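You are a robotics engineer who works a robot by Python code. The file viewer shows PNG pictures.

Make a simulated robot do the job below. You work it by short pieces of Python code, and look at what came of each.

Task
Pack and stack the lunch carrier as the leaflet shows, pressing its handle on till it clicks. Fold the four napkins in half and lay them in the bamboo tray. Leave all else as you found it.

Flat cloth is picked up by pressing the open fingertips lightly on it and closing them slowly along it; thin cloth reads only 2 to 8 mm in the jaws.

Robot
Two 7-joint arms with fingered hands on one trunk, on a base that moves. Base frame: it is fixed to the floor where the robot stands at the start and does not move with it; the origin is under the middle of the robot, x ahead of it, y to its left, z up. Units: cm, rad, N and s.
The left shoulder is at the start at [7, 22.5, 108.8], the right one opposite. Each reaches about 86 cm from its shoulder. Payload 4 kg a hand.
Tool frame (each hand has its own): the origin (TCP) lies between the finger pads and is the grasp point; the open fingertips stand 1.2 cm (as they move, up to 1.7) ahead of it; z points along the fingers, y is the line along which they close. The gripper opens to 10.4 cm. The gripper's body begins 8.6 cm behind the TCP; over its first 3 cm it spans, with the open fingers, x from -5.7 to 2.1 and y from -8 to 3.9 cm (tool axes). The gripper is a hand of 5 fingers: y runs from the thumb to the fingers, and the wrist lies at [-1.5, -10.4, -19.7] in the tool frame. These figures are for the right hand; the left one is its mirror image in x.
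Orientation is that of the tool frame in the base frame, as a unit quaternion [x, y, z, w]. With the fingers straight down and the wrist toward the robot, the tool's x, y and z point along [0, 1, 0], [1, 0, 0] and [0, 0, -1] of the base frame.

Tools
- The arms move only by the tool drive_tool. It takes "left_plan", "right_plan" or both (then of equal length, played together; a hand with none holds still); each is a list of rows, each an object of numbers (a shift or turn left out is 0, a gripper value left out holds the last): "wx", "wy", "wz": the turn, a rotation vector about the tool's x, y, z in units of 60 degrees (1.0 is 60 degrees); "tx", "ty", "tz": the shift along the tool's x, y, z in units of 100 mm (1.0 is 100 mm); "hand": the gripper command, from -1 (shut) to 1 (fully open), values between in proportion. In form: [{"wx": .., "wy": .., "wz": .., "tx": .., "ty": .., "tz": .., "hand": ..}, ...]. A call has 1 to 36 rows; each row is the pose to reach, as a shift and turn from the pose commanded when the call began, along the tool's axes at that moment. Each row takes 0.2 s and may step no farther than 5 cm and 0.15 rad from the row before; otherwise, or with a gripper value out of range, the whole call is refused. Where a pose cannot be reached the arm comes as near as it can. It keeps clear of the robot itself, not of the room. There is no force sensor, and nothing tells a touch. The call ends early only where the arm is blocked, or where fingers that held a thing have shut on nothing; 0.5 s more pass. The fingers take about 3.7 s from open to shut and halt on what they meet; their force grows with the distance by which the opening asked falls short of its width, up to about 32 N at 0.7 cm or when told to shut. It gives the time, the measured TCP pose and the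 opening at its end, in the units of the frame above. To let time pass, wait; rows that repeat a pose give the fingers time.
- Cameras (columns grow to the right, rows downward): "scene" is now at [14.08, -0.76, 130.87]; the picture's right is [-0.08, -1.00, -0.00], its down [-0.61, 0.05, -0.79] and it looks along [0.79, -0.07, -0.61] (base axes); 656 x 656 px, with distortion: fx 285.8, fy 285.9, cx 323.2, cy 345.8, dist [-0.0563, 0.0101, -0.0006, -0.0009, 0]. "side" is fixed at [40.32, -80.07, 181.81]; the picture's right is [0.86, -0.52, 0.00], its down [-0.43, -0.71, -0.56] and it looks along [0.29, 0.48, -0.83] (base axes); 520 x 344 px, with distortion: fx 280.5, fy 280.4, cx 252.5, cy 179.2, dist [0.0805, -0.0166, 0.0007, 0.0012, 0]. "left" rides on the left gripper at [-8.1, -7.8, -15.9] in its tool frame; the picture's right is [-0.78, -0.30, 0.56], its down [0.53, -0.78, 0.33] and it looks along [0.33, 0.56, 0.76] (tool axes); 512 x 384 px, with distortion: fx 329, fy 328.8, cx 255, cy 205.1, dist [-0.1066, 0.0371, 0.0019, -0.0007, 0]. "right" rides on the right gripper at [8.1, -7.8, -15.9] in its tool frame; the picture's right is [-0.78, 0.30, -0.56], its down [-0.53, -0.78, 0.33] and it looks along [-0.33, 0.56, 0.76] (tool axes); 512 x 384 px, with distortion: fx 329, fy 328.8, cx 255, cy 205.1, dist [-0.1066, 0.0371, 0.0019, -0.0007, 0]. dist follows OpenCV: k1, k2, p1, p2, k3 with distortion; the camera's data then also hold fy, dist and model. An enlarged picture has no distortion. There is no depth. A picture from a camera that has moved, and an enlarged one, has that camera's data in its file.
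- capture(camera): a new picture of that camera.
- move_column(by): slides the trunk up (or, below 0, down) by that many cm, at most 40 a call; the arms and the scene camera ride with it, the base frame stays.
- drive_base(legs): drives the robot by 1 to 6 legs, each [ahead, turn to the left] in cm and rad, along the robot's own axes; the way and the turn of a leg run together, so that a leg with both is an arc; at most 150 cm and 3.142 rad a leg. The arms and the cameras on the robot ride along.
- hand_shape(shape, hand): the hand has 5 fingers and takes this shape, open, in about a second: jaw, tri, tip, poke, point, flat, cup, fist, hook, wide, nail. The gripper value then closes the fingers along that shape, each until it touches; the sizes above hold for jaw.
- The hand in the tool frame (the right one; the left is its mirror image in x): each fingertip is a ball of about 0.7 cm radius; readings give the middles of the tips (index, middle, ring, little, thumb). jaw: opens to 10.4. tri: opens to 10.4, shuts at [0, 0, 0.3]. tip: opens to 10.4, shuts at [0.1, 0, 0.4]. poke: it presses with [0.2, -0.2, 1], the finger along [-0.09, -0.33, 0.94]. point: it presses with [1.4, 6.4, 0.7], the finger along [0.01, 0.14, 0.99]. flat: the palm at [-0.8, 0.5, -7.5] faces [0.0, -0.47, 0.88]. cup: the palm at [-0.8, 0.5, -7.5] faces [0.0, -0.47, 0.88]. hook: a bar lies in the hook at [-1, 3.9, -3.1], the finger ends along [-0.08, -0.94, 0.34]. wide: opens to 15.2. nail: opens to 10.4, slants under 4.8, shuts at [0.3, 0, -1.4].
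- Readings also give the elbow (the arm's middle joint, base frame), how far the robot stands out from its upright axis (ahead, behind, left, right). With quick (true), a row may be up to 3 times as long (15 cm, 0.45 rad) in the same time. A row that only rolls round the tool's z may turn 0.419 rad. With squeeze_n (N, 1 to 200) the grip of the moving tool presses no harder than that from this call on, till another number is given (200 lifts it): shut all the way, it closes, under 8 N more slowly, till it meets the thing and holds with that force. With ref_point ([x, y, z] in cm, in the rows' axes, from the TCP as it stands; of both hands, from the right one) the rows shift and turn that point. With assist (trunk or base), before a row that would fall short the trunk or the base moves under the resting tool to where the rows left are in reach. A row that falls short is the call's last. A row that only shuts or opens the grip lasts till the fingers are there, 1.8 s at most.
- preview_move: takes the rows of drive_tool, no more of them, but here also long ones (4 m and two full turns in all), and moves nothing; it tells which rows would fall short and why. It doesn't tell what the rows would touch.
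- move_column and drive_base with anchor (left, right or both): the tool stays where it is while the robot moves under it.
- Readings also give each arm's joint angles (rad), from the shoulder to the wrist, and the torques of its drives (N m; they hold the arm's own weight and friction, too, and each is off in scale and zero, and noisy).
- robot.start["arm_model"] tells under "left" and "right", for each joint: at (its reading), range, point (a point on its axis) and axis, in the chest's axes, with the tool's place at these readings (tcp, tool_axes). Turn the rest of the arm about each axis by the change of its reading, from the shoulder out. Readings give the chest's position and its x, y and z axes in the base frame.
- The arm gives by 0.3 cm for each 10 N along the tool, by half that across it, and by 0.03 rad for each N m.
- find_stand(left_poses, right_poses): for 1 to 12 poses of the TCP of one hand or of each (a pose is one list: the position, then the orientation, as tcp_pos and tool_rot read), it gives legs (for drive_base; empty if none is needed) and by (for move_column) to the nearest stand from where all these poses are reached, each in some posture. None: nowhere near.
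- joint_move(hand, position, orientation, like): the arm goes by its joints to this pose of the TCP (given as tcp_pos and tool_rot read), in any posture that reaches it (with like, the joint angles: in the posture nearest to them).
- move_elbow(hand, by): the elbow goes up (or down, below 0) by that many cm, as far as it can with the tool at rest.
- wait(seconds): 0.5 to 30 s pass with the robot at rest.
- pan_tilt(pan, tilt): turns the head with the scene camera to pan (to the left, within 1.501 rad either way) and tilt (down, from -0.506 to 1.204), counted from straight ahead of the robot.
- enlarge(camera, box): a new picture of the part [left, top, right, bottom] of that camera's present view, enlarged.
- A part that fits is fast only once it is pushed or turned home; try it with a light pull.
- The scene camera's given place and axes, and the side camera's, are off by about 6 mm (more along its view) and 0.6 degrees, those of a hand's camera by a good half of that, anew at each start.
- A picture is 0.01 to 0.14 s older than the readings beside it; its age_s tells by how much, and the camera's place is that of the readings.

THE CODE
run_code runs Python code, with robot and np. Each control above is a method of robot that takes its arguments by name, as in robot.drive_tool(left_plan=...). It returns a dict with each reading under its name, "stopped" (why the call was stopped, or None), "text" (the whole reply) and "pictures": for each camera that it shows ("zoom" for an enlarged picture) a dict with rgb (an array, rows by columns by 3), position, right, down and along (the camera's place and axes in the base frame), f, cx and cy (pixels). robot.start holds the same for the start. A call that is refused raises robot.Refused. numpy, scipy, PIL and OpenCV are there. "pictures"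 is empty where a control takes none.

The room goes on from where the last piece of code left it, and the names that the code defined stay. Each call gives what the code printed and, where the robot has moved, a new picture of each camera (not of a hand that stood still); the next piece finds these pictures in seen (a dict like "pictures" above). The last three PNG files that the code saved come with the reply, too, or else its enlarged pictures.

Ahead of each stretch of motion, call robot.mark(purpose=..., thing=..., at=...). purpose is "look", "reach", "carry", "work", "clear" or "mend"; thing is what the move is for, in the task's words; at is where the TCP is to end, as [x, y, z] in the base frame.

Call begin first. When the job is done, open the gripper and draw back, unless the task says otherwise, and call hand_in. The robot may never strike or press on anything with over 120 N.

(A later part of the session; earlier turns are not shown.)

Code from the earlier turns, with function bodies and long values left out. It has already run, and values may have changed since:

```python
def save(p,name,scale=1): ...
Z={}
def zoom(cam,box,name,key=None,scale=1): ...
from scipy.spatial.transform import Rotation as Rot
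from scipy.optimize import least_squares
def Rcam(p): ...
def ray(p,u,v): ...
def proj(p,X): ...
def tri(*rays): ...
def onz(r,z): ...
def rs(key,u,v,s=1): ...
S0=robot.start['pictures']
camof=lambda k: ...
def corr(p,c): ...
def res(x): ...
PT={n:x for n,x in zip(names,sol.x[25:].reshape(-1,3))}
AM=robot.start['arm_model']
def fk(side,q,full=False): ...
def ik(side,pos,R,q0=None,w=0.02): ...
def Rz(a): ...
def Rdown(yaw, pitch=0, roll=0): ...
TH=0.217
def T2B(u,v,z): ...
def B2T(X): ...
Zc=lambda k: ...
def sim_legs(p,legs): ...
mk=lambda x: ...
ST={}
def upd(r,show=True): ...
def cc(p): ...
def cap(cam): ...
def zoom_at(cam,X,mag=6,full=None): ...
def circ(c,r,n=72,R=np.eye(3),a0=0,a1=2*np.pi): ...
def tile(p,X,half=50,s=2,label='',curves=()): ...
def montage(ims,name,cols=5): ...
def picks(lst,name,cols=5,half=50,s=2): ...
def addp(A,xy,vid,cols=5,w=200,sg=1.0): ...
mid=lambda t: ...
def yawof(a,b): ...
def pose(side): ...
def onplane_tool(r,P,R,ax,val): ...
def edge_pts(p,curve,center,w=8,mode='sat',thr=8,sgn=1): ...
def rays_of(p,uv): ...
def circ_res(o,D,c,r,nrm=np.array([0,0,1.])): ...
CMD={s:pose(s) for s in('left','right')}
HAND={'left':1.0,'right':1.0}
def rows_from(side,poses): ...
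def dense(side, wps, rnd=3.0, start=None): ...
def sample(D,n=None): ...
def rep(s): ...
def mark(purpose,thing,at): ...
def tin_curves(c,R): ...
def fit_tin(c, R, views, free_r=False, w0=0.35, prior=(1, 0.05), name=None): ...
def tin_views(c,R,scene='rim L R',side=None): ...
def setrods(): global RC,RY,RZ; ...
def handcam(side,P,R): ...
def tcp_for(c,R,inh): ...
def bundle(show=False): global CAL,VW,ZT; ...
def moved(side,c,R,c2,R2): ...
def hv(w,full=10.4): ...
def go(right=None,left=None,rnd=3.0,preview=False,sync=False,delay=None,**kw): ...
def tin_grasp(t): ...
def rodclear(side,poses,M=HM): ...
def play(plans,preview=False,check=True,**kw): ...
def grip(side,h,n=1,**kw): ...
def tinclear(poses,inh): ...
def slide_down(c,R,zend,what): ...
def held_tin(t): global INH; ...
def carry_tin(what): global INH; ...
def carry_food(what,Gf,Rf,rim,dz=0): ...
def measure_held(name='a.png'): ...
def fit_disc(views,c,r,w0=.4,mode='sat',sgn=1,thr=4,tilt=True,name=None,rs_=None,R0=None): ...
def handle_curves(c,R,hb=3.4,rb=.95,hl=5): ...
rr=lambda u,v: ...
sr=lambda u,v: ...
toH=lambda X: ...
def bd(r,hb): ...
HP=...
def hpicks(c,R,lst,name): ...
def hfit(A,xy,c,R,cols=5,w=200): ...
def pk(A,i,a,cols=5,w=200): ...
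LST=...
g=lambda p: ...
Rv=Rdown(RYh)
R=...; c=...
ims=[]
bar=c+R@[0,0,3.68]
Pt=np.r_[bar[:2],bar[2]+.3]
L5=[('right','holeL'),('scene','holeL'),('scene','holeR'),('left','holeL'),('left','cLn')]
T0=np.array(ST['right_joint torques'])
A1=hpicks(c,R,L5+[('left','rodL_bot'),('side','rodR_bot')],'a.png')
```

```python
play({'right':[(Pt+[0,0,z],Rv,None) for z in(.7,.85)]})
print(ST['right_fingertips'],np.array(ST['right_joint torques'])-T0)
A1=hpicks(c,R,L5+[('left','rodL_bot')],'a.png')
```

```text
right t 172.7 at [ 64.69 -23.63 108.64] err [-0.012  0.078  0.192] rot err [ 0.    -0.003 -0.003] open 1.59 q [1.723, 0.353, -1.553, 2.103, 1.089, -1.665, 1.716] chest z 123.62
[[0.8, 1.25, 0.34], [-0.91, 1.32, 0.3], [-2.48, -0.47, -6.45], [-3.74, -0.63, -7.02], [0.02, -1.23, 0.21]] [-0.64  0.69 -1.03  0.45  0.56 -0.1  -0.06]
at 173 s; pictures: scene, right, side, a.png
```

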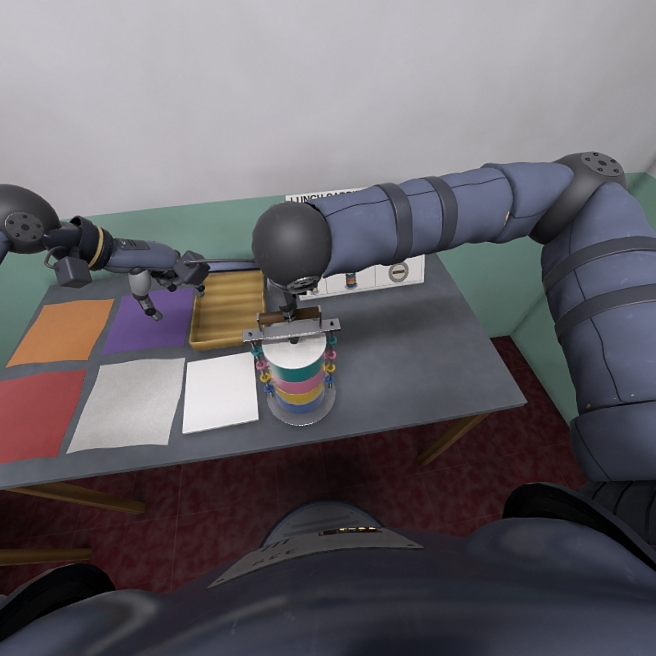

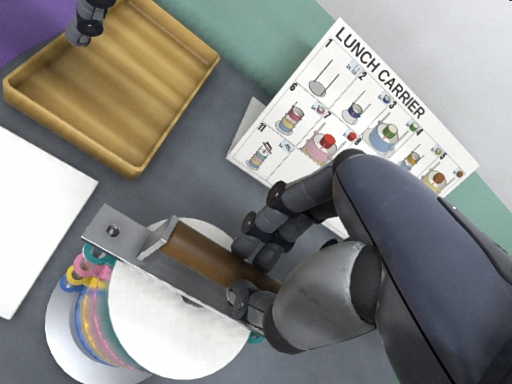

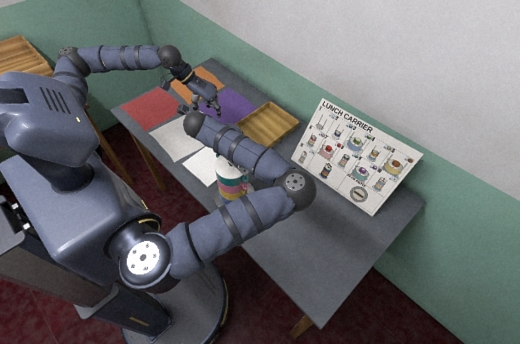

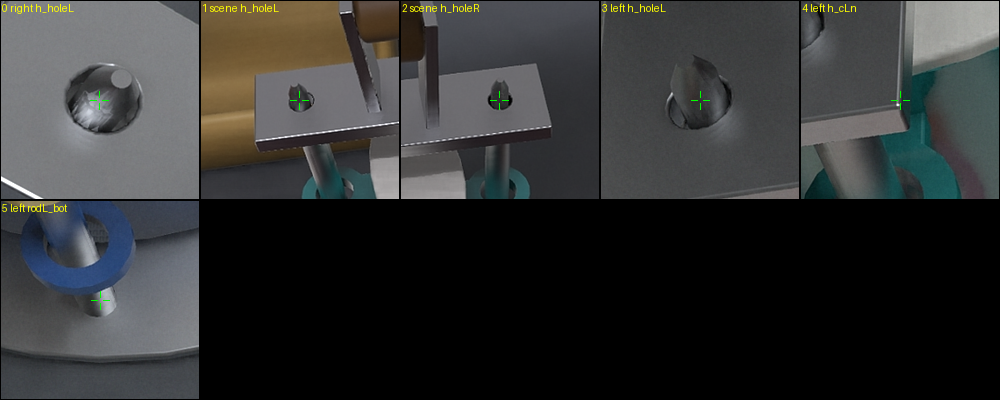

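```python
P0,R0=CMD['right']
mark('clear','handle',T2B(0,-6,114))
grip('right',hv(4))
go(right=[(P0+[0,0,4],None,hv(5),2),(T2B(2,-6,114.5),None,hv(5))],rnd=2)
zoom('side',[0,130,260,344],'a.png','sd5',scale=2)
save(zoom_at('scene',np.r_[RC[:2],95],4),'b.png')
zoom('side',[0,0,230,160],'c.png','sd6',scale=2)
```

```text
right t 174.2 at [ 64.71 -23.71 108.53] err [ 0.008 -0.002  0.082] rot err [-0.003 -0.    -0.003] open 4.0 q [1.721, 0.354, -1.555, 2.105, 1.089, -1.665, 1.716] chest z 123.61
right t 176.4 at [ 67.7  -29.06 114.49] err [-0.045  0.014 -0.01 ] rot err [-0.003 -0.    -0.003] open 4.91 q [1.805, 0.546, -1.452, 2.115, 1.22, -1.662, 1.525] chest z 123.6
at 176 s; pictures: scene, right, side, a.png, b.png, c.png
```

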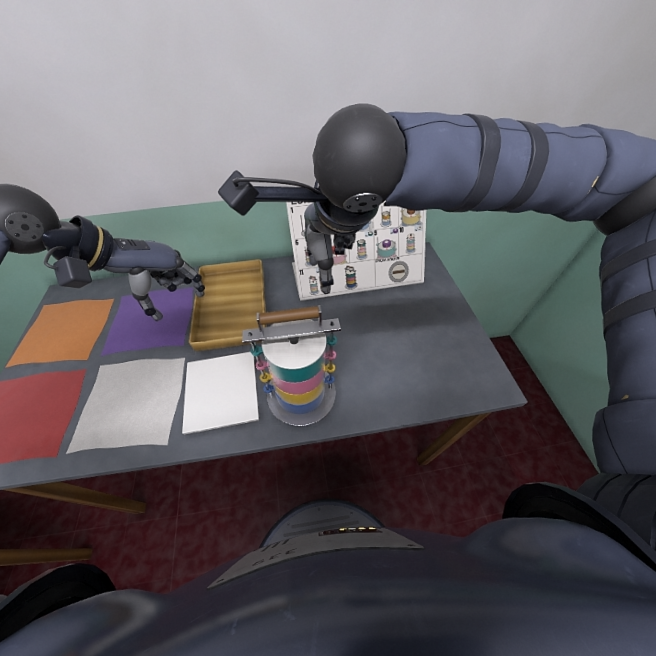

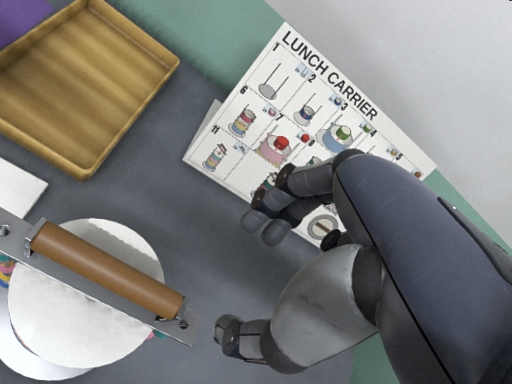

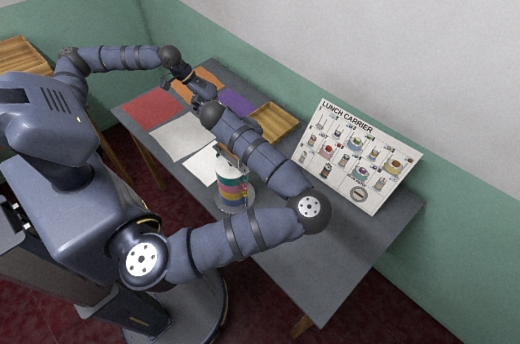

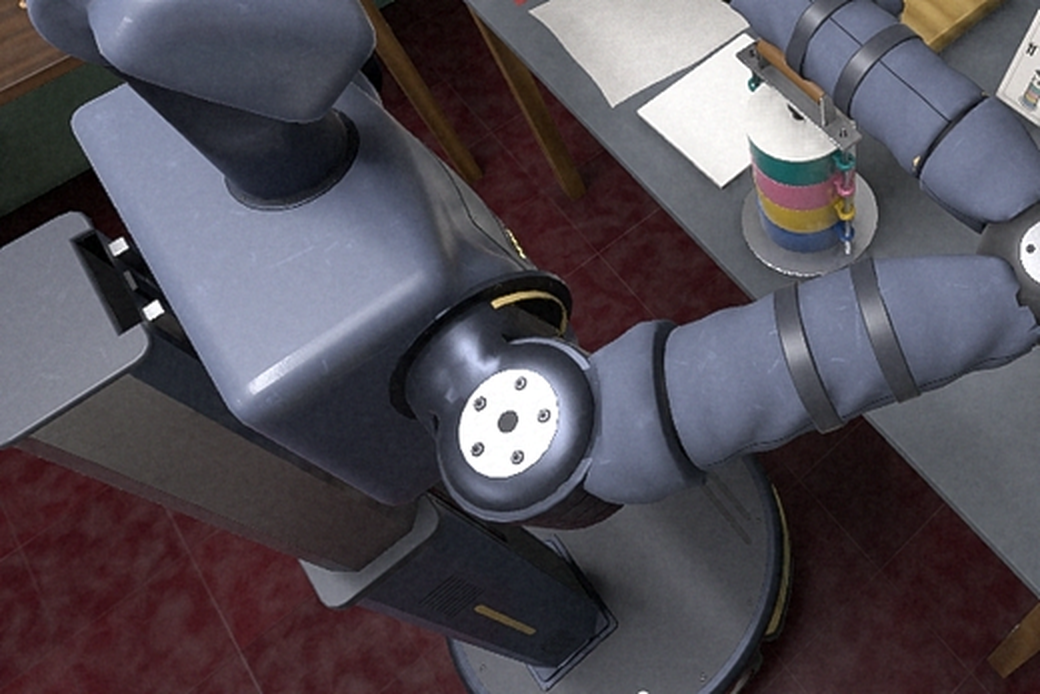

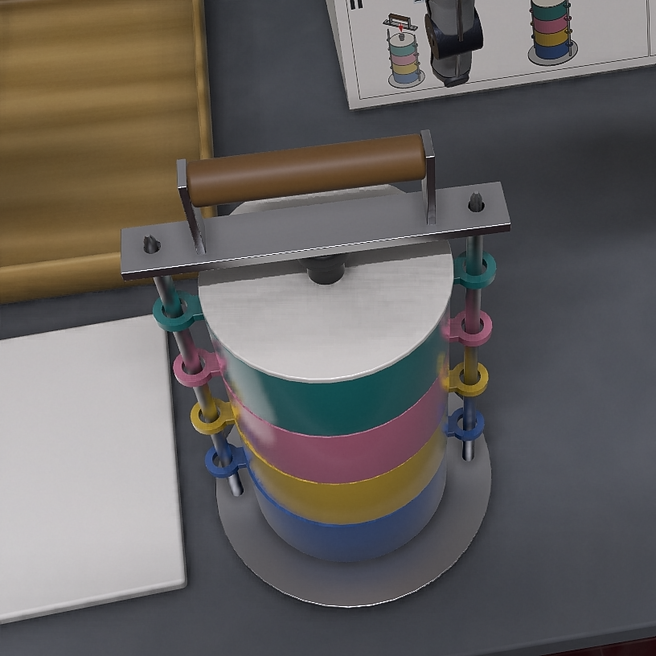

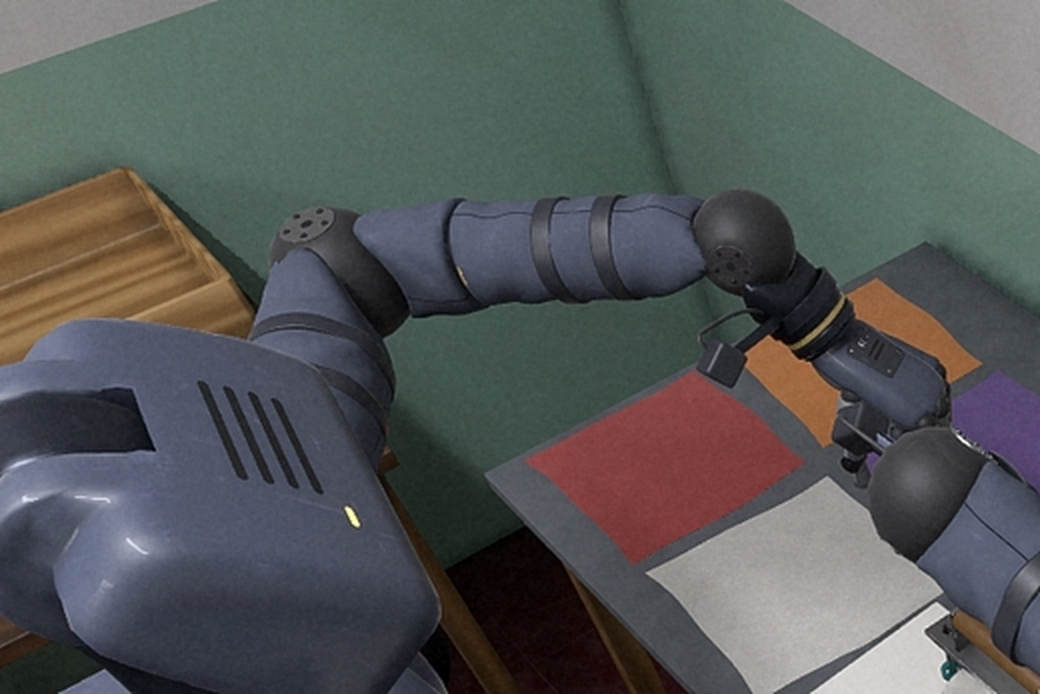

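```python
for k in('sd5','sd6'): Z[k]['cam']='side'
f=lambda k,u,v,z:B2T(onz(rs(cc(Z[k]),u,v,2),z))
print('main leg foot',f('sd5',575,197,0),'side leg foot',f('sd5',472,180,0))
for z in(70,75,80): print('side table corner',z,f('sd3',215,212,z),f('sd3',120,268,z),f('sd3',0,330,z))
print('table FL',f('sd6',487,475,77.9),'BL',f('sd6',925,243,77.9))
print('wall foot',f('sd6',450,567,0),f('sd6',520,527,0))
print('base',B2T(ST['chest position']),ST['robot x, y, heading'],ST['stands out'])
q=cc(Z['sd5']);Cc=np.array(ST['chest position']);Rc=np.array(ST['chest axes']).T
def onrobot(u,v,y):
    o,d=rs(q,u,v,2);o=Rc.T@(o-Cc*[1,1,0]);d=Rc.T@d;return o+d*(y-o[1])/d[1]
for n,u,v in[('lowcol top front',437,497),('lowcol bottom front',605,625),('lowcol top rear',328,607),('chest low',400,503),('chest top rear',240,420)]:
    print(n,[onrobot(u,v,y).round(0) for y in(-8,-11,-14)])
# tray
V=cap('right');Vl=cap('left');Vs=cap('scene')
TR={'nl':(18.5,29),'nr':(18.5,10),'fl':(49.5,29),'fr':(49.5,10)}
for k,(u,v) in TR.items(): PT['tr_'+k]=T2B(u,v,82)
ps=zoom_at('scene',T2B(33,20,80),5);Z['trs']=ps;save(ps,'a.png',1.5)
pr=robot.enlarge(camera='right',box=[0,0,256,192])['pictures']['zoom'];pr['cam']='right';Z['trr']=pr;save(pr,'b.png',2)
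```

```text
main leg foot [-8.8   78.346  0.   ] side leg foot [-23.682  98.775   0.   ]
side table corner 70 [-17.51  104.452  70.   ] [-45.093 101.46   70.   ] [-73.943 101.066  70.   ]
side table corner 75 [-18.33   97.536  75.   ] [-44.677  94.678  75.   ] [-72.235  94.302  75.   ]
side table corner 80 [-19.15   90.619  80.   ] [-44.261  87.896  80.   ] [-70.527  87.537  80.   ]
table FL [-12.577  82.829  77.9  ] BL [54.703 83.384 77.9  ]
wall foot [-13.081 163.656   0.   ] [  2.424 164.098   0.   ]
base [-44.945  -0.234 123.6  ] [20.65, -33.4, 0.208] [58.0, 27.0, 58.0, 44.0]
lowcol top front [array([-5., -8., 97.]), array([ -4., -11., 103.]), array([ -3., -14., 109.])]
lowcol bottom front [array([-7., -8., 28.]), array([ -5., -11.,  39.]), array([ -4., -14.,  50.])]
lowcol top rear [array([-17.,  -8.,  93.]), array([-15., -11.,  99.]), array([-13., -14., 106.])]
chest low [array([ -7.,  -8., 100.]), array([ -5., -11., 106.]), array([ -4., -14., 112.])]
chest top rear [array([ -7.,  -8., 123.]), array([ -6., -11., 127.]), array([ -5., -14., 132.])]
at 176 s; pictures: a.png, b.png
```

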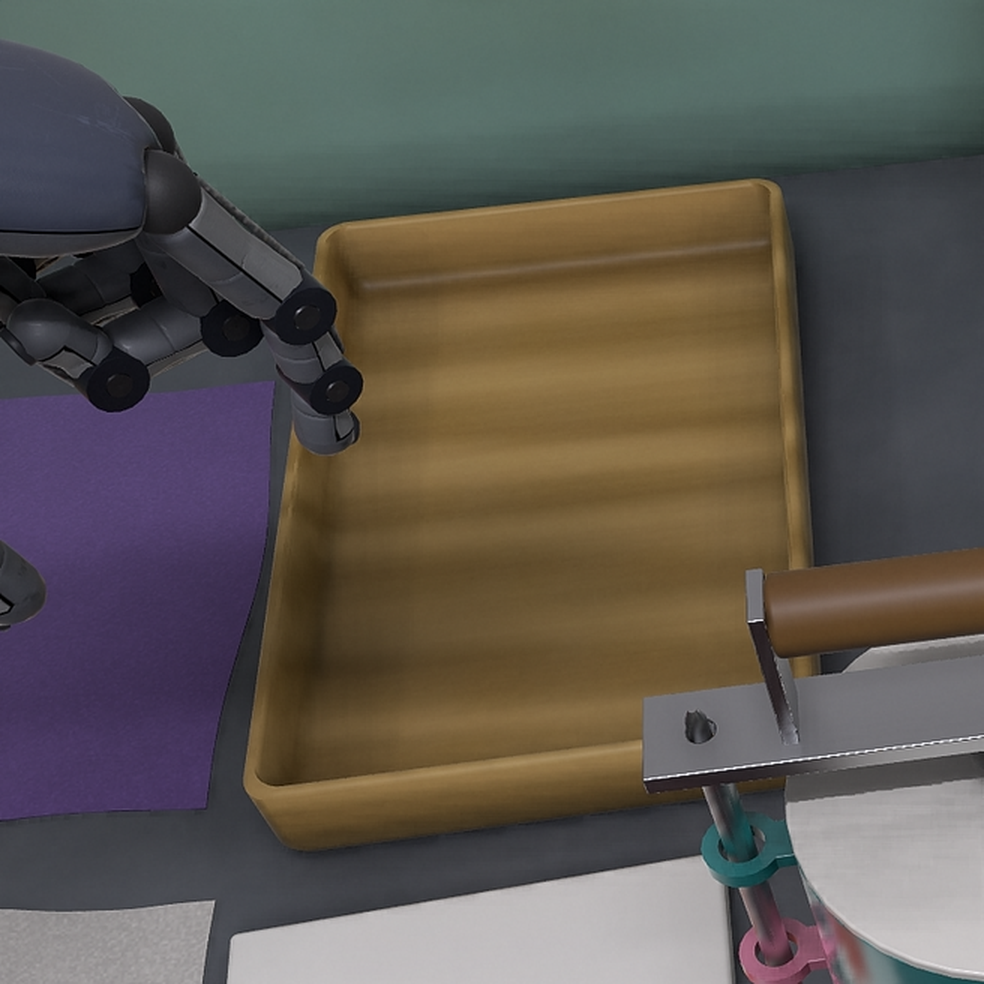

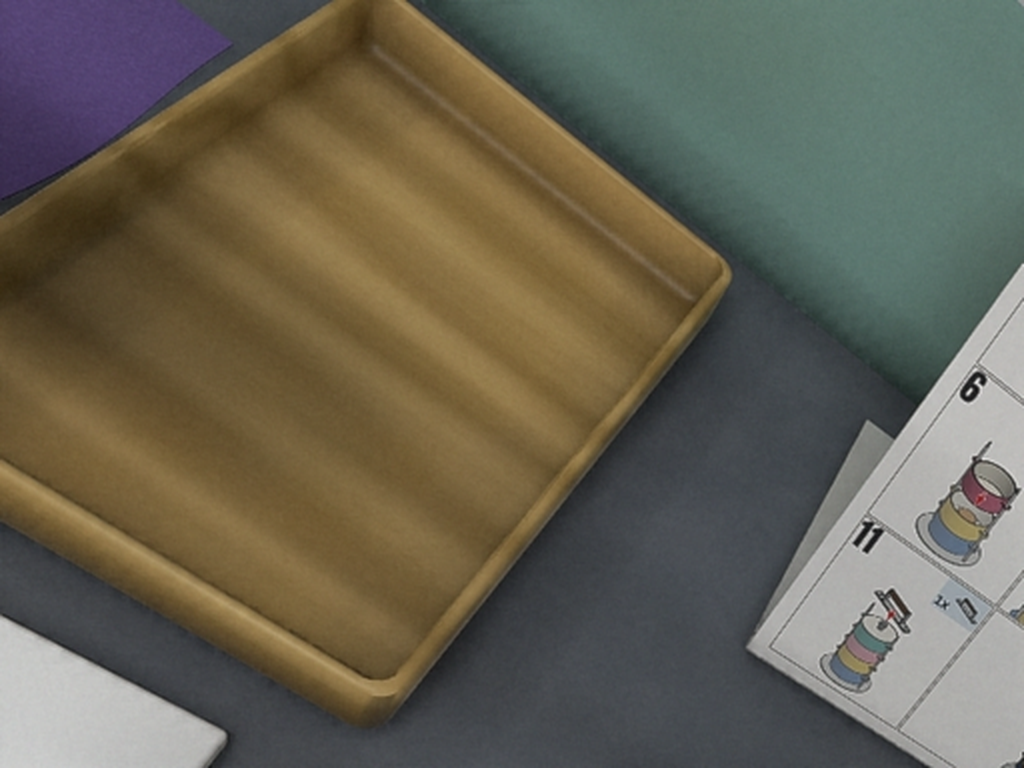

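```python
g=lambda k,u,v,s:rs(cc(Z[k]),u,v,s)
TRI={'nl':[g('trs',258,785,1.5),g('sc3',230,426,1.5),g('sd2',596,371,2),g('l1',516,367,2)],
'nr':[g('trr',393,683,2),g('sc3',642,348,1.5),g('sd2',727,485,2),g('l1',769,103,2)],
'fr':[g('trs',772,182,1.5),g('trr',723,263,2),g('sc3',457,61,1.5),g('sd2',951,314,2)],
'fl':[g('trs',332,231,1.5),g('sc3',135,107,1.5),g('sd2',815,223,2),g('l1',312,174,2)]}
for k,v in TRI.items():
    X,e=tri(*v);PT['tr_'+k]=X;print(k,B2T(X),e)
print('floor far',B2T(tri(g('trs',360,290,1.5),g('trr',368,45,2),g('sc3',150,153,1.5))[0]),B2T(tri(g('trs',768,246,1.5),g('trr',697,302,2),g('sc3',458,105,1.5))[0]))
sc4=cc(Z['sc4'])
for n,(u,v) in{'O_nr':(565,334),'R_fr':(567,357),'R_fl':(234,429)}.items(): PT[n]=onz(rs(sc4,u,v,1.5),ZT)
PT['O_fl']=onz(g('sd2',485,51,2),ZT)
for n in sorted(PT):
    if n[1]=='_' and n[0] in 'WROP': print(n,B2T(PT[n]))
print('leaflet top left',B2T(tri(ray(cc(dict(S0['scene'],cam='scene')),347.5,224),ray(cc(dict(S0['side'],cam='side')),322,98))[0]))
```

```text
nl [18.125 27.849 81.502] [0.17, 0.24, 0.18, 0.34]
nr [18.058  8.031 81.762] [0.27, 0.04, 0.35, 0.16]
fr [49.477  8.295 81.94 ] [0.33, 0.22, 0.24, 0.15]
fl [49.343 27.894 81.708] [0.29, 0.19, 0.11, 0.36]
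floor far [48.849 27.603 79.043] [48.781  8.608 79.152]
O_fl [44.811 81.338 78.027]
O_fr [43.761 57.598 78.041]
O_nl [20.884 82.801 78.027]
O_nr [19.579 58.804 78.027]
P_fl [44.263 55.145 78.04 ]
P_fr [44.391 31.442 78.019]
P_nl [20.408 55.293 78.016]
P_nr [20.25  31.592 78.008]
R_fl [16.159 82.17  78.027]
R_fr [16.547 58.294 78.027]
R_nl [-8.029 81.825 78.02 ]
R_nr [-7.669 57.938 78.02 ]
W_fl [16.984 54.56  78.036]
W_fr [15.728 30.691 78.033]
W_nl [-7.172 55.97  78.036]
W_nr [-8.348 32.094 78.032]
leaflet top left [ 46.412  -2.96  105.121]
at 176 s; pictures: none, as the robot has not moved
```

```python
def Rpin(side,roll=0,pitch=0,yaw=0):
    # table frame; closing line along v; left wrist on the left, right wrist on the right; roll>0: wrist toward the robot; pitch>0: wrist further out
    if side=='left': return Rdown(-np.pi/2+yaw,pitch,roll)
    return Rdown(np.pi/2+yaw,pitch,-roll)
def chest(b): return np.array([b[0],b[1],b[3]]),Rz(b[2])
def jac(side,q):
    p,R=fk(side,q);J=np.zeros((6,7))
    for i in range(7):
        d=np.zeros(7);d[i]=1e-5;p2,R2=fk(side,q+d);J[:3,i]=(p2-p)/1e-5;J[3:,i]=Rot.from_matrix(R2@R.T).as_rotvec()/1e-5*30
    return p,R,J
def track(side,q,P,R,b,n=14):
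    # min-norm tracking along a straight path (chest frame), joint limits clipped
    C,Rc=chest(b);Pt=Rc.T@(np.array(P,float)-C);Rt=Rc.T@R;rg=np.array(AM[side]['range']);q=np.array(q,float)
    p0,R0=fk(side,q);w=Rot.from_matrix(Rt@R0.T).as_rotvec();out=[]
    for t in list(np.linspace(0,1,n+1)[1:])+[1,1]:
        for it in range(2):
            p,Rr,J=jac(side,q);e=np.r_[p0+(Pt-p0)*t-p,30*Rot.from_matrix(Rot.from_rotvec(w*t).as_matrix()@R0@Rr.T).as_rotvec()]
            W=np.where(np.minimum(q-rg[:,0],rg[:,1]-q)<.08,.05,1.);Jw=J*W
            q=np.clip(q+W*(Jw.T@np.linalg.solve(Jw@Jw.T+1.0*np.eye(6),e)),rg[:,0],rg[:,1])
        out.append(q.copy())
    p,Rr=fk(side,q);return q,np.linalg.norm(p-Pt),out
CARR=np.array([[0,v,z] for v in(-5.3,0,5.3) for z in(108.3,)]+[[u,v,103.6] for u in(-1.3,1.3) for v in(-8.7,8.7)]+[[0,8.4,z] for z in(85,90,95,99)]+[[6.1*np.cos(a),6.1*np.sin(a),z] for a in np.linspace(0,2*np.pi,12) for z in(90,100)])
LEAF=np.array([[32+14.4*t,v,78+27*t] for t in np.linspace(0,1,8) for v in(-3,-10)])
def segd(A,B,X):
    d=B-A;t=np.clip((X-A)@d/(d@d),0,1);return np.linalg.norm(X-A-t[:,None]*d,axis=1).min()
def armclear(side,q,b):
    C,Rc=chest(b);P=fk(side,q,True)[2]@Rc.T+C;X=np.r_[CARR,LEAF]
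    return min(segd(P[1],P[3],X)-6,segd(P[3],P[5],X)-4.5),P[3]
NAP={k:np.mean([B2T(PT[f'{k}_{c}']) for c in('nl','nr','fl','fr')],0) for k in'WRPO'};print(NAP)
def show(side,P,R,b,q0):
    C,Rc=chest(b);q,e,mg=ik(side,Rc.T@(np.array(P)-C),Rc.T@R,q0);cl,el=armclear(side,q,b)
    print('   ',side,q.round(2),'err',round(e,2),'margin',round(mg,2),'clear',round(cl,1),'elbow',el.round(0));return q
for b0 in[(-16,46.5,0)]:
  for n,h,roll in[('W',138,0),('R',138,0),('P',118,.2),('O',118,.3),('O',114,.3),('T',118,.2),('T',114,.2)]:
    c=NAP.get(n,np.array([33.7,15.5,79.5]));z=79 if n!='T' else 80.3;print(n,h,roll)
    for side,du in(('left',-6.5),('right',6.5)): show(side,[c[0]+du,c[1],z],Rpin(side,roll),b0+(h,),ST[side+'_joint angles'])
```

```text
{'W': array([ 4.298, 43.329, 78.034]), 'R': array([ 4.252, 70.057, 78.024]), 'P': array([32.328, 43.368, 78.021]), 'O': array([32.259, 70.135, 78.031])}
W 138 0
    left [-0.    0.48 -1.31  1.8   0.36 -0.72 -0.39] err 0.0 margin 0.71 clear 40.8 elbow [ -9.  82. 108.]
    right [ 0.26  0.58 -1.25  1.69  0.88 -0.69 -0.71] err 0.0 margin 0.83 clear -2.7 elbow [ -1.   7. 111.]
R 138 0
    left [-0.01  1.15 -1.3   1.85  1.41 -0.26 -1.35] err 0.0 margin 0.66 clear 63.9 elbow [ -9.  98. 123.]
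    right [ 0.44 -0.16 -1.48  1.07  0.66 -0.68 -0.35] err 0.0 margin 0.24 clear 17.3 elbow [  5.  31. 109.]
P 118 0.2
    left [ 0.81  0.5  -1.31  1.89  0.93 -0.97 -0.36] err 0.0 margin 0.62 clear 46.0 elbow [13. 83. 98.]
    right [ 0.91  0.49 -1.18  1.47  1.33 -0.96 -0.87] err 0.0 margin 0.89 clear 2.8 elbow [ 15.  10. 100.]
O 118 0.3
    left [ 0.49  1.21 -0.96  2.    1.53 -0.72 -1.18] err 0.0 margin 0.52 clear 56.5 elbow [ -2.  99. 107.]
    right [ 1.08 -0.22 -1.45  0.89  1.14 -0.74 -0.6 ] err 0.0 margin 0.18 clear 14.6 elbow [ 19.  33. 103.]
O 114 0.3
    left [ 0.57  1.27 -0.96  2.07  1.57 -0.77 -1.12] err 0.0 margin 0.44 clear 55.7 elbow [ -2. 100. 105.]
    right [ 1.16 -0.19 -1.45  0.98  1.16 -0.8  -0.53] err 0.0 margin 0.21 clear 12.8 elbow [ 20.  32. 101.]
T 118 0.2
    left [ 1.04 -0.35 -1.51  1.03  0.96 -0.85 -0.24] err 0.0 margin 0.06 clear 24.8 elbow [ 17.  56. 103.]
    right [ 0.77  0.88 -0.83  1.29  1.72 -1.21 -1.54] err 0.0 margin 0.8 clear -3.0 elbow [  7.  -1. 103.]
T 114 0.2
    left [ 1.13 -0.33 -1.52  1.11  1.02 -0.89 -0.17] err 0.0 margin 0.07 clear 24.8 elbow [ 19.  56. 101.]
    right [ 0.85  0.94 -0.88  1.35  1.76 -1.24 -1.47] err 0.0 margin 0.77 clear -4.0 elbow [  7.  -2. 101.]
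at 176 s; pictures: none, as the robot has not moved
```

```python
b1=(-44.95,-.23,-.004,123.6)
def chk(side,q0,pts,qtrue):
    q=np.array(q0)
    for P,R in pts: q,e,_=track(side,q,P,R,b1)
    C,Rc=chest(b1);el=lambda q:fk(side,q,True)[2][3]+C
    print(q.round(2),np.array(qtrue).round(2),'elbow',el(q).round(1),el(np.array(qtrue)).round(1),round(e,2))
chk('right',[1.155,1.257,-0.648,2.337,1.295,-1.679,0.927],[(B2T([86.9,-62.63,86.49]),Rdown(.039-TH))],[0.7,1.087,-0.909,1.543,0.808,-0.881,0.698])
chk('right',[0.646,1.025,-0.925,1.449,0.752,-0.794,0.702],[(B2T([86.9,-62.6,90.7]),Rdown(.039-TH)),(B2T([75.7,-43,110.5]),Rdown(0)),(B2T([64.6,-23.2,110.5]),Rdown(0)),(B2T([64.6,-23.2,105.8]),Rdown(0))],[1.574,0.337,-1.496,2.101,0.972,-1.733,1.688])
chk('right',[1.574,0.337,-1.496,2.101,0.972,-1.733,1.688],[(B2T([64.7,-23.2,82.4]),Rdown(0))],[1.189,0.314,-1.878,1.88,0.412,-1.414,1.829])
chk('right',[1.189,0.314,-1.878,1.88,0.412,-1.414,1.829],[(B2T([64.7,-23.2,107]),Rdown(0)),(np.array([-1.4,-14,107]),Rdown(0)),(B2T([68.92,-50.29,101.97]),Rdown(-.03))],[1.407,1.333,-1.475,2.41,0.901,-1.281,1.196])
chk('right',[1.562,0.532,-1.62,2.145,0.949,-1.239,1.175],[(np.array([0,0,108.3]),Rdown(.55)),(np.array([12,-13,108]),Rdown(.3)),(B2T([96.5,-48.9,87]),Rdown(.1))],[1.297,0.703,-1.634,1.051,1.253,-0.646,0.414])
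chk('left',[1.56,0.597,-1.182,1.831,1.052,-1.684,1.098],[(B2T([69.72,-4.36,108]),Rdown(-1.0))],[1.304,0.927,-1.075,1.791,1.588,-1.237,-0.185])
```

```text
[ 0.71  1.09 -0.92  1.54  0.81 -0.88  0.7 ] [ 0.7   1.09 -0.91  1.54  0.81 -0.88  0.7 ] elbow [-26.2 -51.2 111.7] [-26.2 -51.2 111.6] 0.0
[ 1.31  0.29 -1.26  2.1   0.78 -1.93  1.52] [ 1.57  0.34 -1.5   2.1   0.97 -1.73  1.69] elbow [ -6.7 -30.3 115.9] [ -6.2 -31.7 123.9] 0.0
[ 1.2   0.3  -1.88  1.87  0.44 -1.42  1.83] [ 1.19  0.31 -1.88  1.88  0.41 -1.41  1.83] elbow [ -8.3 -30.6 111.3] [ -8.5 -31.1 111.1] 0.0
[ 1.43  1.33 -1.5   2.41  0.91 -1.28  1.2 ] [ 1.41  1.33 -1.48  2.41  0.9  -1.28  1.2 ] elbow [-28.3 -54.3 122.4] [-28.3 -54.3 122.2] 0.0
[ 1.29  0.7  -1.63  1.05  1.24 -0.65  0.42] [ 1.3   0.7  -1.63  1.05  1.25 -0.65  0.41] elbow [-12.5 -42.5 116.3] [-12.5 -42.5 116.3] 0.0
[ 1.29  0.92 -1.07  1.79  1.58 -1.24 -0.19] [ 1.3   0.93 -1.08  1.79  1.59 -1.24 -0.18] elbow [-17.2  47.5 118.7] [-17.2  47.6 118.9] 0.0
at 176 s; pictures: none, as the robot has not moved
```

```python
HJ=np.array([[-.6,3.2,.4,.8],[1.1,3.2,.4,.8],[2.8,3.2,0,.8],[4.3,3,-1.6,.8],[-.6,4,-3.8,1.1],[1.1,5.2,-3.8,1.1],[2.8,5,-3.8,1.1],[4.4,4,-4.5,1.1],[-1,3,-8,1.3],[1,3.2,-8,1.3],[3,2.7,-8,1.3],[4.7,1.5,-8.5,1.2],[4.6,-1,-10.5,1.3],[4.6,-4,-13,1.3],[0,-3.3,.3,.8],[0,-4,-2,1.1],[-.5,-3,-7,2],[-8.4,-8.4,-16.7,2.8],[-4,-9,-17,1.5],[1.5,-10.4,-19.7,3.8],[1.5,-6,-14.5,3.8]])
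def hs(side,P,R): return np.array(P)+(HJ[:,:3]*([1,1,1] if side=='left' else [-1,1,1]))@R.T
def handgap(Pl,Rl,Pr,Rr):
    A=hs('left',Pl,Rl);B=hs('right',Pr,Rr)
    return (np.linalg.norm(A[:,None]-B[None],axis=2)-HJ[:,3][:,None]-HJ[:,3][None]).min()
def elbow_up(side,q,b,dz):
    C,Rc=chest(b);q=np.array(q,float);p0,R0=fk(side,q);z0=fk(side,q,True)[2][3][2];rg=np.array(AM[side]['range'])
    for i in range(400):
        p,R,J=jac(side,q);n=np.linalg.svd(J)[2][-1];z=fk(side,q,True)[2][3][2]
        g=(fk(side,q+n*1e-4,True)[2][3][2]-z)/1e-4
        if (z-z0-dz)*np.sign(dz)>0 or abs(g)<1: break
        q2=q+n*.02*np.sign(g*dz)+np.linalg.pinv(J)@np.r_[p0-p,30*Rot.from_matrix(R0@R.T).as_rotvec()]
        if (np.minimum(q2-rg[:,0],rg[:,1]-q2)<.1).any(): break
        q=q2
    return q
DU=7.0
def pair(u,v,z,rl=.2,rr=.2,pl=0,pr=0,du=None):
    du=du or DU
    return {'left':(np.array([u-du,v,z]),Rpin('left',rl,pl)),'right':(np.array([u+du,v,z]),Rpin('right',rr,pr))}
def simulate(seq,Q,verbose=True):
    Q=dict(Q);worst=[99,99,0]
    for name,b,ps in seq:
        line=name.ljust(9)
        for s in('left','right'):
            q,e,tr=track(s,Q[s],*ps[s],b,n=8);Q[s]=q;rg=np.array(AM[s]['range'])
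            mg=np.minimum(np.array(tr)-rg[:,0],rg[:,1]-np.array(tr)).min(0);cl=min(armclear(s,x,b)[0] for x in tr);el=armclear(s,q,b)[1]
            line+=f' | {s[0]} e{e:.1f} mg{mg.min():.2f}(j{mg.argmin()+1}) j4 {q[3]:.2f} cl{cl:.0f} el{el.round(0)}'
        line+=f" gap{handgap(*ps['left'],*ps['right']):.1f}"
        if verbose: print(line)
    return Q
Q0={s:np.array(ST[s+'_joint angles']) for s in('left','right')}
print({s:(np.array(ST[s+'_tcp_pos']),B2T(ST[s+'_tcp_pos'])) for s in Q0})
B0=(-16,46,0)
for h,up in((120,0),(120,6)):
    b=B0+(h,);print('h',h,'up',up)
    Q=dict(Q0)
    if up: Q['right']=elbow_up('right',Q['right'],b,up)
    uP,vP=NAP['P'][:2];uO,vO=NAP['O'][:2]
    T=lambda rl=.2,rr=.15:[('rim',b,pair(33.7,28,90,rl,rr)),('T',b,pair(33.7,16.5,80.4,rl,rr)),('up',b,pair(33.7,16,88,rl,rr))]
    seq=[('P above',b,pair(uP,vP,90,.2,.15)),('P',b,pair(uP,vP,79,.2,.15)),('P lift',b,pair(uP,vP,90,.2,.15))]+T()+[('O above',b,pair(uO,vO,88,.2,.3)),('O',b,pair(uO,vO,79,.2,.3)),('O lift',b,pair(uO,vO,90,.2,.3))]+T(.2,.2)
    simulate(seq,Q)
```

```text
{'left': (array([ 66.39,  -3.72, 107.81]), array([  6.135,  19.051, 107.81 ])), 'right': (array([ 67.7 , -29.06, 114.49]), array([  1.959,  -5.977, 114.49 ]))}
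h 120 up 0
P above   | l e0.0 mg0.43(j4) j4 2.05 cl46 el[ 19.  84. 114.] | r e0.0 mg0.39(j4) j4 1.53 cl9 el[ 20.   8. 115.] gap5.0
P         | l e0.0 mg0.48(j4) j4 1.88 cl46 el[ 18.  83. 108.] | r e0.0 mg0.87(j2) j4 1.36 cl8 el[ 19.  10. 109.] gap5.0
P lift    | l e0.0 mg0.46(j4) j4 2.05 cl46 el[ 19.  84. 114.] | r e0.0 mg0.89(j2) j4 1.53 cl8 el[ 20.   8. 115.] gap5.0
rim       | l e0.0 mg0.49(j2) j4 1.67 cl34 el[ 23.  69. 113.] | r e0.0 mg0.93(j5) j4 1.49 cl5 el[ 14.   0. 115.] gap5.0
T         | l e0.0 mg0.09(j2) j4 1.09 cl25 el[ 19.  57. 108.] | r e0.0 mg0.77(j5) j4 1.20 cl1 el[ 11.  -1. 111.] gap5.0
up        | l e0.0 mg0.10(j2) j4 1.20 cl25 el[ 21.  57. 112.] | r e0.0 mg0.77(j5) j4 1.33 cl1 el[ 10.  -3. 114.] gap5.0
O above   | l e0.0 mg0.32(j2) j4 2.07 cl29 el[  1. 100. 118.] | r e0.0 mg0.20(j2) j4 0.99 cl3 el[ 22.  32. 113.] gap3.5
O         | l e0.0 mg0.46(j4) j4 1.91 cl56 el[  4.  99. 115.] | r e0.0 mg0.13(j2) j4 0.76 cl16 el[ 20.  34. 108.] gap3.5
O lift    | l e0.0 mg0.42(j4) j4 2.09 cl56 el[  0. 100. 119.] | r e0.0 mg0.15(j2) j4 1.02 cl16 el[ 23.  32. 114.] gap3.5
rim       | l e0.0 mg0.36(j4) j4 1.67 cl34 el[ 24.  69. 115.] | r e0.0 mg0.38(j2) j4 1.54 cl4 el[ 13.  -0. 115.] gap4.4
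T         | l e0.0 mg0.08(j2) j4 1.09 cl25 el[ 20.  56. 109.] | r e0.0 mg0.76(j5) j4 1.25 cl1 el[ 10.  -2. 111.] gap4.4
up        | l e0.0 mg0.09(j2) j4 1.20 cl25 el[ 21.  57. 113.] | r e0.0 mg0.77(j5) j4 1.37 cl1 el[  9.  -3. 114.] gap4.4
h 120 up 6
P above   | l e0.0 mg0.43(j4) j4 2.05 cl46 el[ 19.  84. 114.] | r e0.0 mg0.39(j4) j4 1.53 cl10 el[ 20.   9. 118.] gap5.0
P         | l e0.0 mg0.48(j4) j4 1.88 cl46 el[ 18.  83. 108.] | r e0.0 mg0.72(j3) j4 1.36 cl9 el[ 20.  11. 112.] gap5.0
P lift    | l e0.0 mg0.46(j4) j4 2.05 cl46 el[ 19.  84. 114.] | r e0.0 mg0.72(j3) j4 1.53 cl9 el[ 20.   9. 118.] gap5.0
rim       | l e0.0 mg0.49(j2) j4 1.67 cl34 el[ 23.  69. 113.] | r e0.0 mg0.76(j3) j4 1.49 cl6 el[ 14.   0. 117.] gap5.0
T         | l e0.0 mg0.09(j2) j4 1.09 cl25 el[ 19.  57. 108.] | r e0.0 mg0.65(j5) j4 1.20 cl2 el[ 12.  -1. 113.] gap5.0
up        | l e0.0 mg0.10(j2) j4 1.20 cl25 el[ 21.  57. 112.] | r e0.0 mg0.65(j5) j4 1.33 cl3 el[ 11.  -3. 116.] gap5.0
O above   | l e0.0 mg0.32(j2) j4 2.07 cl29 el[  1. 100. 118.] | r e0.0 mg0.18(j2) j4 0.99 cl5 el[ 23.  33. 116.] gap3.5
O         | l e0.0 mg0.46(j4) j4 1.91 cl56 el[  4.  99. 115.] | r e0.0 mg0.11(j2) j4 0.76 cl16 el[ 20.  35. 110.] gap3.5
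O lift    | l e0.0 mg0.42(j4) j4 2.09 cl56 el[  0. 100. 119.] | r e0.0 mg0.12(j2) j4 1.02 cl16 el[ 23.  32. 117.] gap3.5
rim       | l e0.0 mg0.36(j4) j4 1.67 cl34 el[ 24.  69. 115.] | r e0.0 mg0.35(j2) j4 1.54 cl6 el[ 14.  -0. 117.] gap4.4
T         | l e0.0 mg0.08(j2) j4 1.09 cl25 el[ 20.  56. 109.] | r e0.0 mg0.65(j5) j4 1.25 cl2 el[ 11.  -2. 113.] gap4.4
up        | l e0.0 mg0.09(j2) j4 1.20 cl25 el[ 21.  57. 113.] | r e0.0 mg0.65(j5) j4 1.37 cl2 el[ 10.  -3. 116.] gap4.4
at 176 s; pictures: none, as the robot has not moved
```

```python
def evalcfg(B,h,up,rT=.1,rO=.4,rl=.25,verbose=False):
    b=B+(h,);Q=dict(Q0);res=[]
    ps=pair(uP,vP,90,rl,rT)
    for s in Q: Q[s]=track(s,Q[s],*ps[s],b,n=8)[0]
    if up: Q['right']=elbow_up('right',Q['right'],b,up)
    seq=[pair(uP,vP,79,rl,rT),pair(33.7,28,90,rl,rT),pair(33.7,16,80.4,rl,rT),pair(33.7,15.5,88,rl,rT),pair(uO,vO,88,rl,rO),pair(uO,vO,79,rl,rO),pair(uO,vO,90,rl,rO),pair(33.7,28,90,rl,.25),pair(33.7,16,80.4,rl,rT+.08)]
    cl=99;mg={'left':(9,),'right':(9,)};E=0
    for i,ps in enumerate(seq):
        for s in Q:
            q,e,tr=track(s,Q[s],*ps[s],b,n=5);Q[s]=q;E=max(E,e);rg=np.array(AM[s]['range'])
            m=np.minimum(np.array(tr)-rg[:,0],rg[:,1]-np.array(tr)).min(0);mg[s]=min(mg[s],(round(float(m.min()),2),int(m.argmin()+1),i))
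            if s=='right': cl=min(cl,min(armclear(s,x,b)[0] for x in tr))
    print(B,h,up,rT,rO,rl,'clear',round(cl,1),mg,'err',round(E,2),'j3',Q['right'].round(2))
for B in[(-16,46,0),(-18,47,0),(-17,47,-.08)]:
    for h,up in((120,12),(124,0),(124,10)): evalcfg(B,h,up)
```

```text
(-16, 46, 0) 120 12 0.1 0.4 0.25 clear 4.8 {'left': (0.07, 2, 8), 'right': (0.0, 2, 4)} err 0.04 j3 [ 1.62  0.8  -2.38  1.22  2.86 -0.74 -2.03]
(-16, 46, 0) 124 0 0.1 0.4 0.25 clear 3.9 {'left': (0.0, 2, 8), 'right': (0.11, 2, 5)} err 0.04 j3 [ 1.11  0.87 -1.58  1.13  2.2  -0.9  -1.76]
(-16, 46, 0) 124 10 0.1 0.4 0.25 clear 4.8 {'left': (0.0, 2, 8), 'right': (0.0, 2, 4)} err 1.22 j3 [ 1.47  0.77 -2.29  1.13  2.85 -0.74 -2.07]
(-18, 47, 0) 120 12 0.1 0.4 0.25 clear 4.8 {'left': (0.0, 2, 8), 'right': (0.0, 2, 4)} err 0.0 j3 [ 1.57  0.76 -2.33  1.09  2.86 -0.82 -2.04]
(-18, 47, 0) 124 0 0.1 0.4 0.25 clear 3.4 {'left': (0.0, 2, 2), 'right': (0.1, 2, 5)} err 0.03 j3 [ 1.1   0.81 -1.52  0.98  2.2  -0.98 -1.81]
(-18, 47, 0) 124 10 0.1 0.4 0.25 clear 4.8 {'left': (0.0, 2, 2), 'right': (0.0, 2, 4)} err 0.16 j3 [ 1.43  0.73 -2.25  0.98  2.86 -0.83 -2.09]
(-17, 47, -0.08) 120 12 0.1 0.4 0.25 clear 4.8 {'left': (0.13, 2, 8), 'right': (0.0, 2, 4)} err 0.0 j3 [ 1.55  0.66 -2.31  1.05  2.86 -0.83 -2.03]
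(-17, 47, -0.08) 124 0 0.1 0.4 0.25 clear 2.9 {'left': (0.09, 2, 8), 'right': (0.0, 2, 5)} err 0.62 j3 [ 1.12  0.7  -1.53  0.94  2.17 -1.   -1.81]
(-17, 47, -0.08) 124 10 0.1 0.4 0.25 clear 4.8 {'left': (0.09, 2, 8), 'right': (0.0, 2, 4)} err 0.63 j3 [ 1.53  0.53 -2.56  0.94  0.1   0.83  0.88]
at 176 s; pictures: none, as the robot has not moved
```

```python
for B,h,up,rT,rO,rl in[((-16,44.5,0),123.6,0,.1,.4,.25),((-16,44.5,0),123.6,3,.1,.4,.12),((-15,45,0),123.6,3,.08,.35,.12),((-15,45,0),123.6,3,.08,.35,.0),((-15,45,0),122,5,.05,.35,.1),((-15,46,-.04),123.6,3,.08,.4,.1)]: evalcfg(B,h,up,rT,rO,rl)
```

```text
(-16, 44.5, 0) 123.6 0 0.1 0.4 0.25 clear 2.8 {'left': (0.09, 2, 8), 'right': (0.06, 2, 5)} err 0.02 j3 [ 1.04  0.86 -1.44  1.17  2.07 -0.93 -1.67]
(-16, 44.5, 0) 123.6 3 0.1 0.4 0.12 clear 4.6 {'left': (0.08, 2, 8), 'right': (0.05, 2, 5)} err 0.01 j3 [ 1.22  0.86 -1.77  1.17  2.32 -0.82 -1.77]
(-15, 45, 0) 123.6 3 0.08 0.35 0.12 clear 4.7 {'left': (0.08, 2, 8), 'right': (0.0, 3, 7)} err 0.0 j3 [ 1.61  0.69 -2.56  1.19  0.01  0.69  0.92]
(-15, 45, 0) 123.6 3 0.08 0.35 0.0 clear 4.7 {'left': (0.05, 2, 8), 'right': (0.0, 3, 7)} err 0.0 j3 [ 1.61  0.69 -2.56  1.19  0.01  0.69  0.92]
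(-15, 45, 0) 122 5 0.05 0.35 0.1 clear 4.5 {'left': (0.08, 2, 8), 'right': (0.0, 3, 7)} err 0.0 j3 [ 1.64  0.7  -2.56  1.2  -0.04  0.73  0.99]
(-15, 46, -0.04) 123.6 3 0.08 0.4 0.1 clear 4.7 {'left': (0.09, 2, 8), 'right': (0.07, 2, 5)} err 0.0 j3 [ 1.21  0.82 -1.74  1.13  2.3  -0.88 -1.78]
at 176 s; pictures: none, as the robot has not moved
```

```python
Cc=np.array(ST['chest position']);hd=np.arctan2(ST['chest axes'][0][1],ST['chest axes'][0][0])
p0=(Cc[0],Cc[1],hd);goal=np.r_[T2B(-15.7,45.5,0)[:2],TH-.03]
mk=lambda x:[[7,x[0]],[x[1],0],[15,x[2]]]
s=least_squares(lambda x:sim_legs(p0,mk(x))-goal,[1,30,-1]);legs=[[float(a),float(b)] for a,b in mk(s.x)];print(goal,legs)
mark('reach','purple napkin',T2B(32,43,114))
r=upd(robot.drive_base(legs=legs));print(r['text'])
for s_ in('left','right'): r=upd(robot.hand_shape(shape='jaw',hand=s_));HAND[s_]=1.0
def getb():
    c=B2T(ST['chest position']);return (c[0],c[1],float(np.arctan2(ST['chest axes'][0][1],ST['chest axes'][0][0])-TH),c[2])
print(getb())
CMD={s:pose(s) for s in('left','right')}
```

```text
[39.372 17.408  0.187] [[7.0, 1.2294087506673053], [36.21049992296232, 0.0], [15.0, -1.2553180413840215]]
t: 185.4
left_tcp_pos: [85.22, 46.15, 107.78]
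left_tool_rot: [0.929, 0.371, -0.001, 0.002]
left_opening: 6.75
left_shape: tip
left_fingertips: [[0.03, 3.91, 0.37], [0.85, -0.39, -4.67], [2.54, -0.71, -5.5], [3.57, -0.78, -6.19], [-0.03, -4.14, 0.32]]
left_joint angles: [1.614, 1.077, -1.503, 1.908, 1.744, -1.025, -0.188]
left_joint torques: [15.84, 2.66, 9.26, 0.46, 0.07, 1.0, 0.19]
left_elbow: [53.3, 72.0, 124.5]
right_tcp_pos: [85.79, 20.86, 114.47]
right_tool_rot: [0.637, 0.771, 0.0, 0.001]
right_opening: 4.91
right_shape: tri
right_fingertips: [[0.94, 3.14, 0.42], [-0.9, 3.26, 0.35], [-2.47, -0.69, -5.61], [-3.56, -0.8, -6.23], [0.05, -3.28, 0.34]]
right_joint angles: [1.803, 0.545, -1.452, 2.117, 1.215, -1.663, 1.527]
right_joint torques: [14.47, 0.21, 5.9, -1.17, -0.59, -0.06, -0.06]
right_elbow: [80.3, -13.1, 130.6]
trunk travel left (down, up): [-73.1, 20.9]
robot x, y, heading: [38.74, 18.26, 0.182]
stands out: [58.0, 27.0, 58.0, 44.0]
chest position: [38.62, 17.74, 123.6]
chest axes: [[0.9832, 0.1824, -0.0005], [-0.1824, 0.9832, 0.0002], [0.0005, -0.0001, 1.0]]
head pan, tilt: [-0.15, 0.949]
(np.float64(-16.39579796338487), np.float64(46.024483022273664), -0.03356869794238154, np.float64(123.6))
at 187 s; pictures: scene, right, left, side
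```

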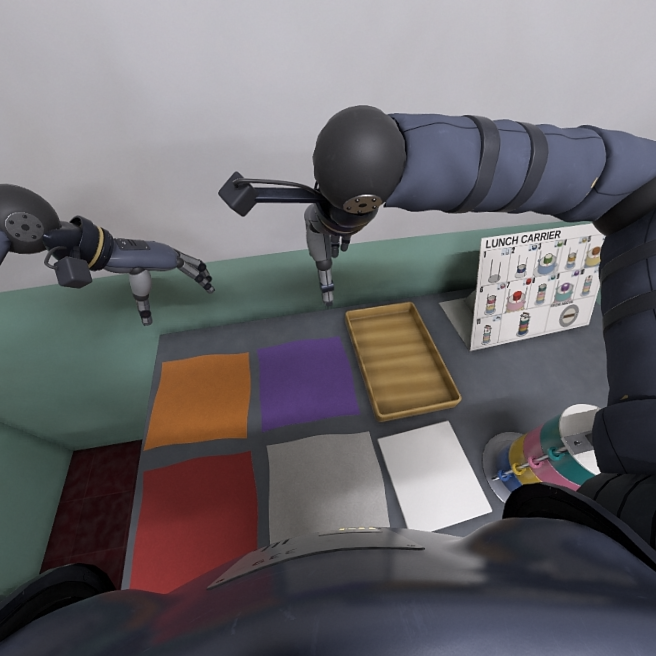

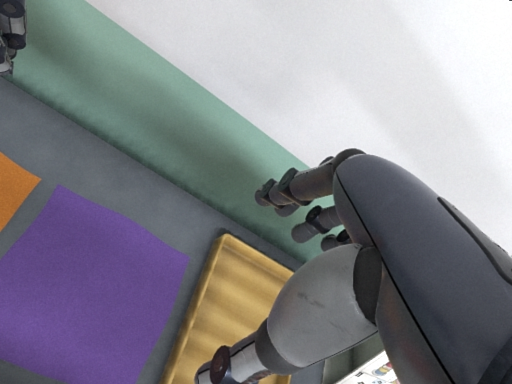

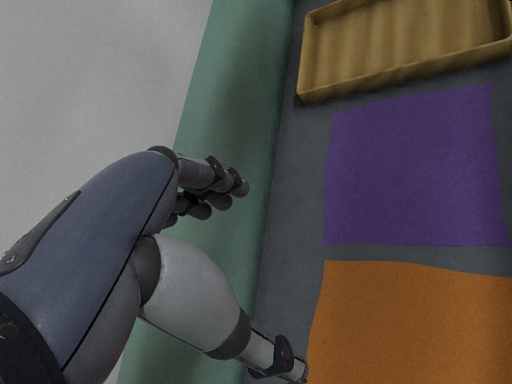

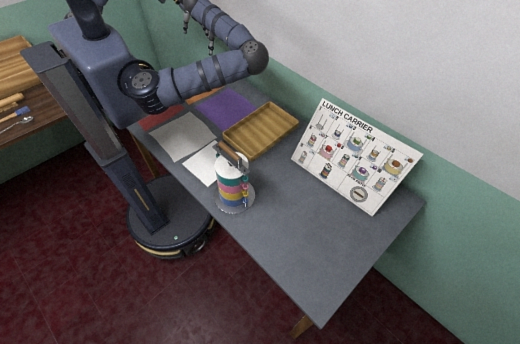

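```python
A1=picks([('scene',n) for n in['P_nr','P_fr','P_fl','P_nl','O_fr','O_fl','O_nl','O_nr','W_fr','W_fl','R_fr','R_fl','leafL']]+[('right',n) for n in['P_fr','P_fl','O_fr']]+[('left',n) for n in['P_fr','P_fl','P_nr','O_fr']]+[('side',n) for n in['W_nr','W_nl','W_fr','P_fl']],'a.png',half=100,s=1)
```

```text
at 191 s; pictures: a.png
```

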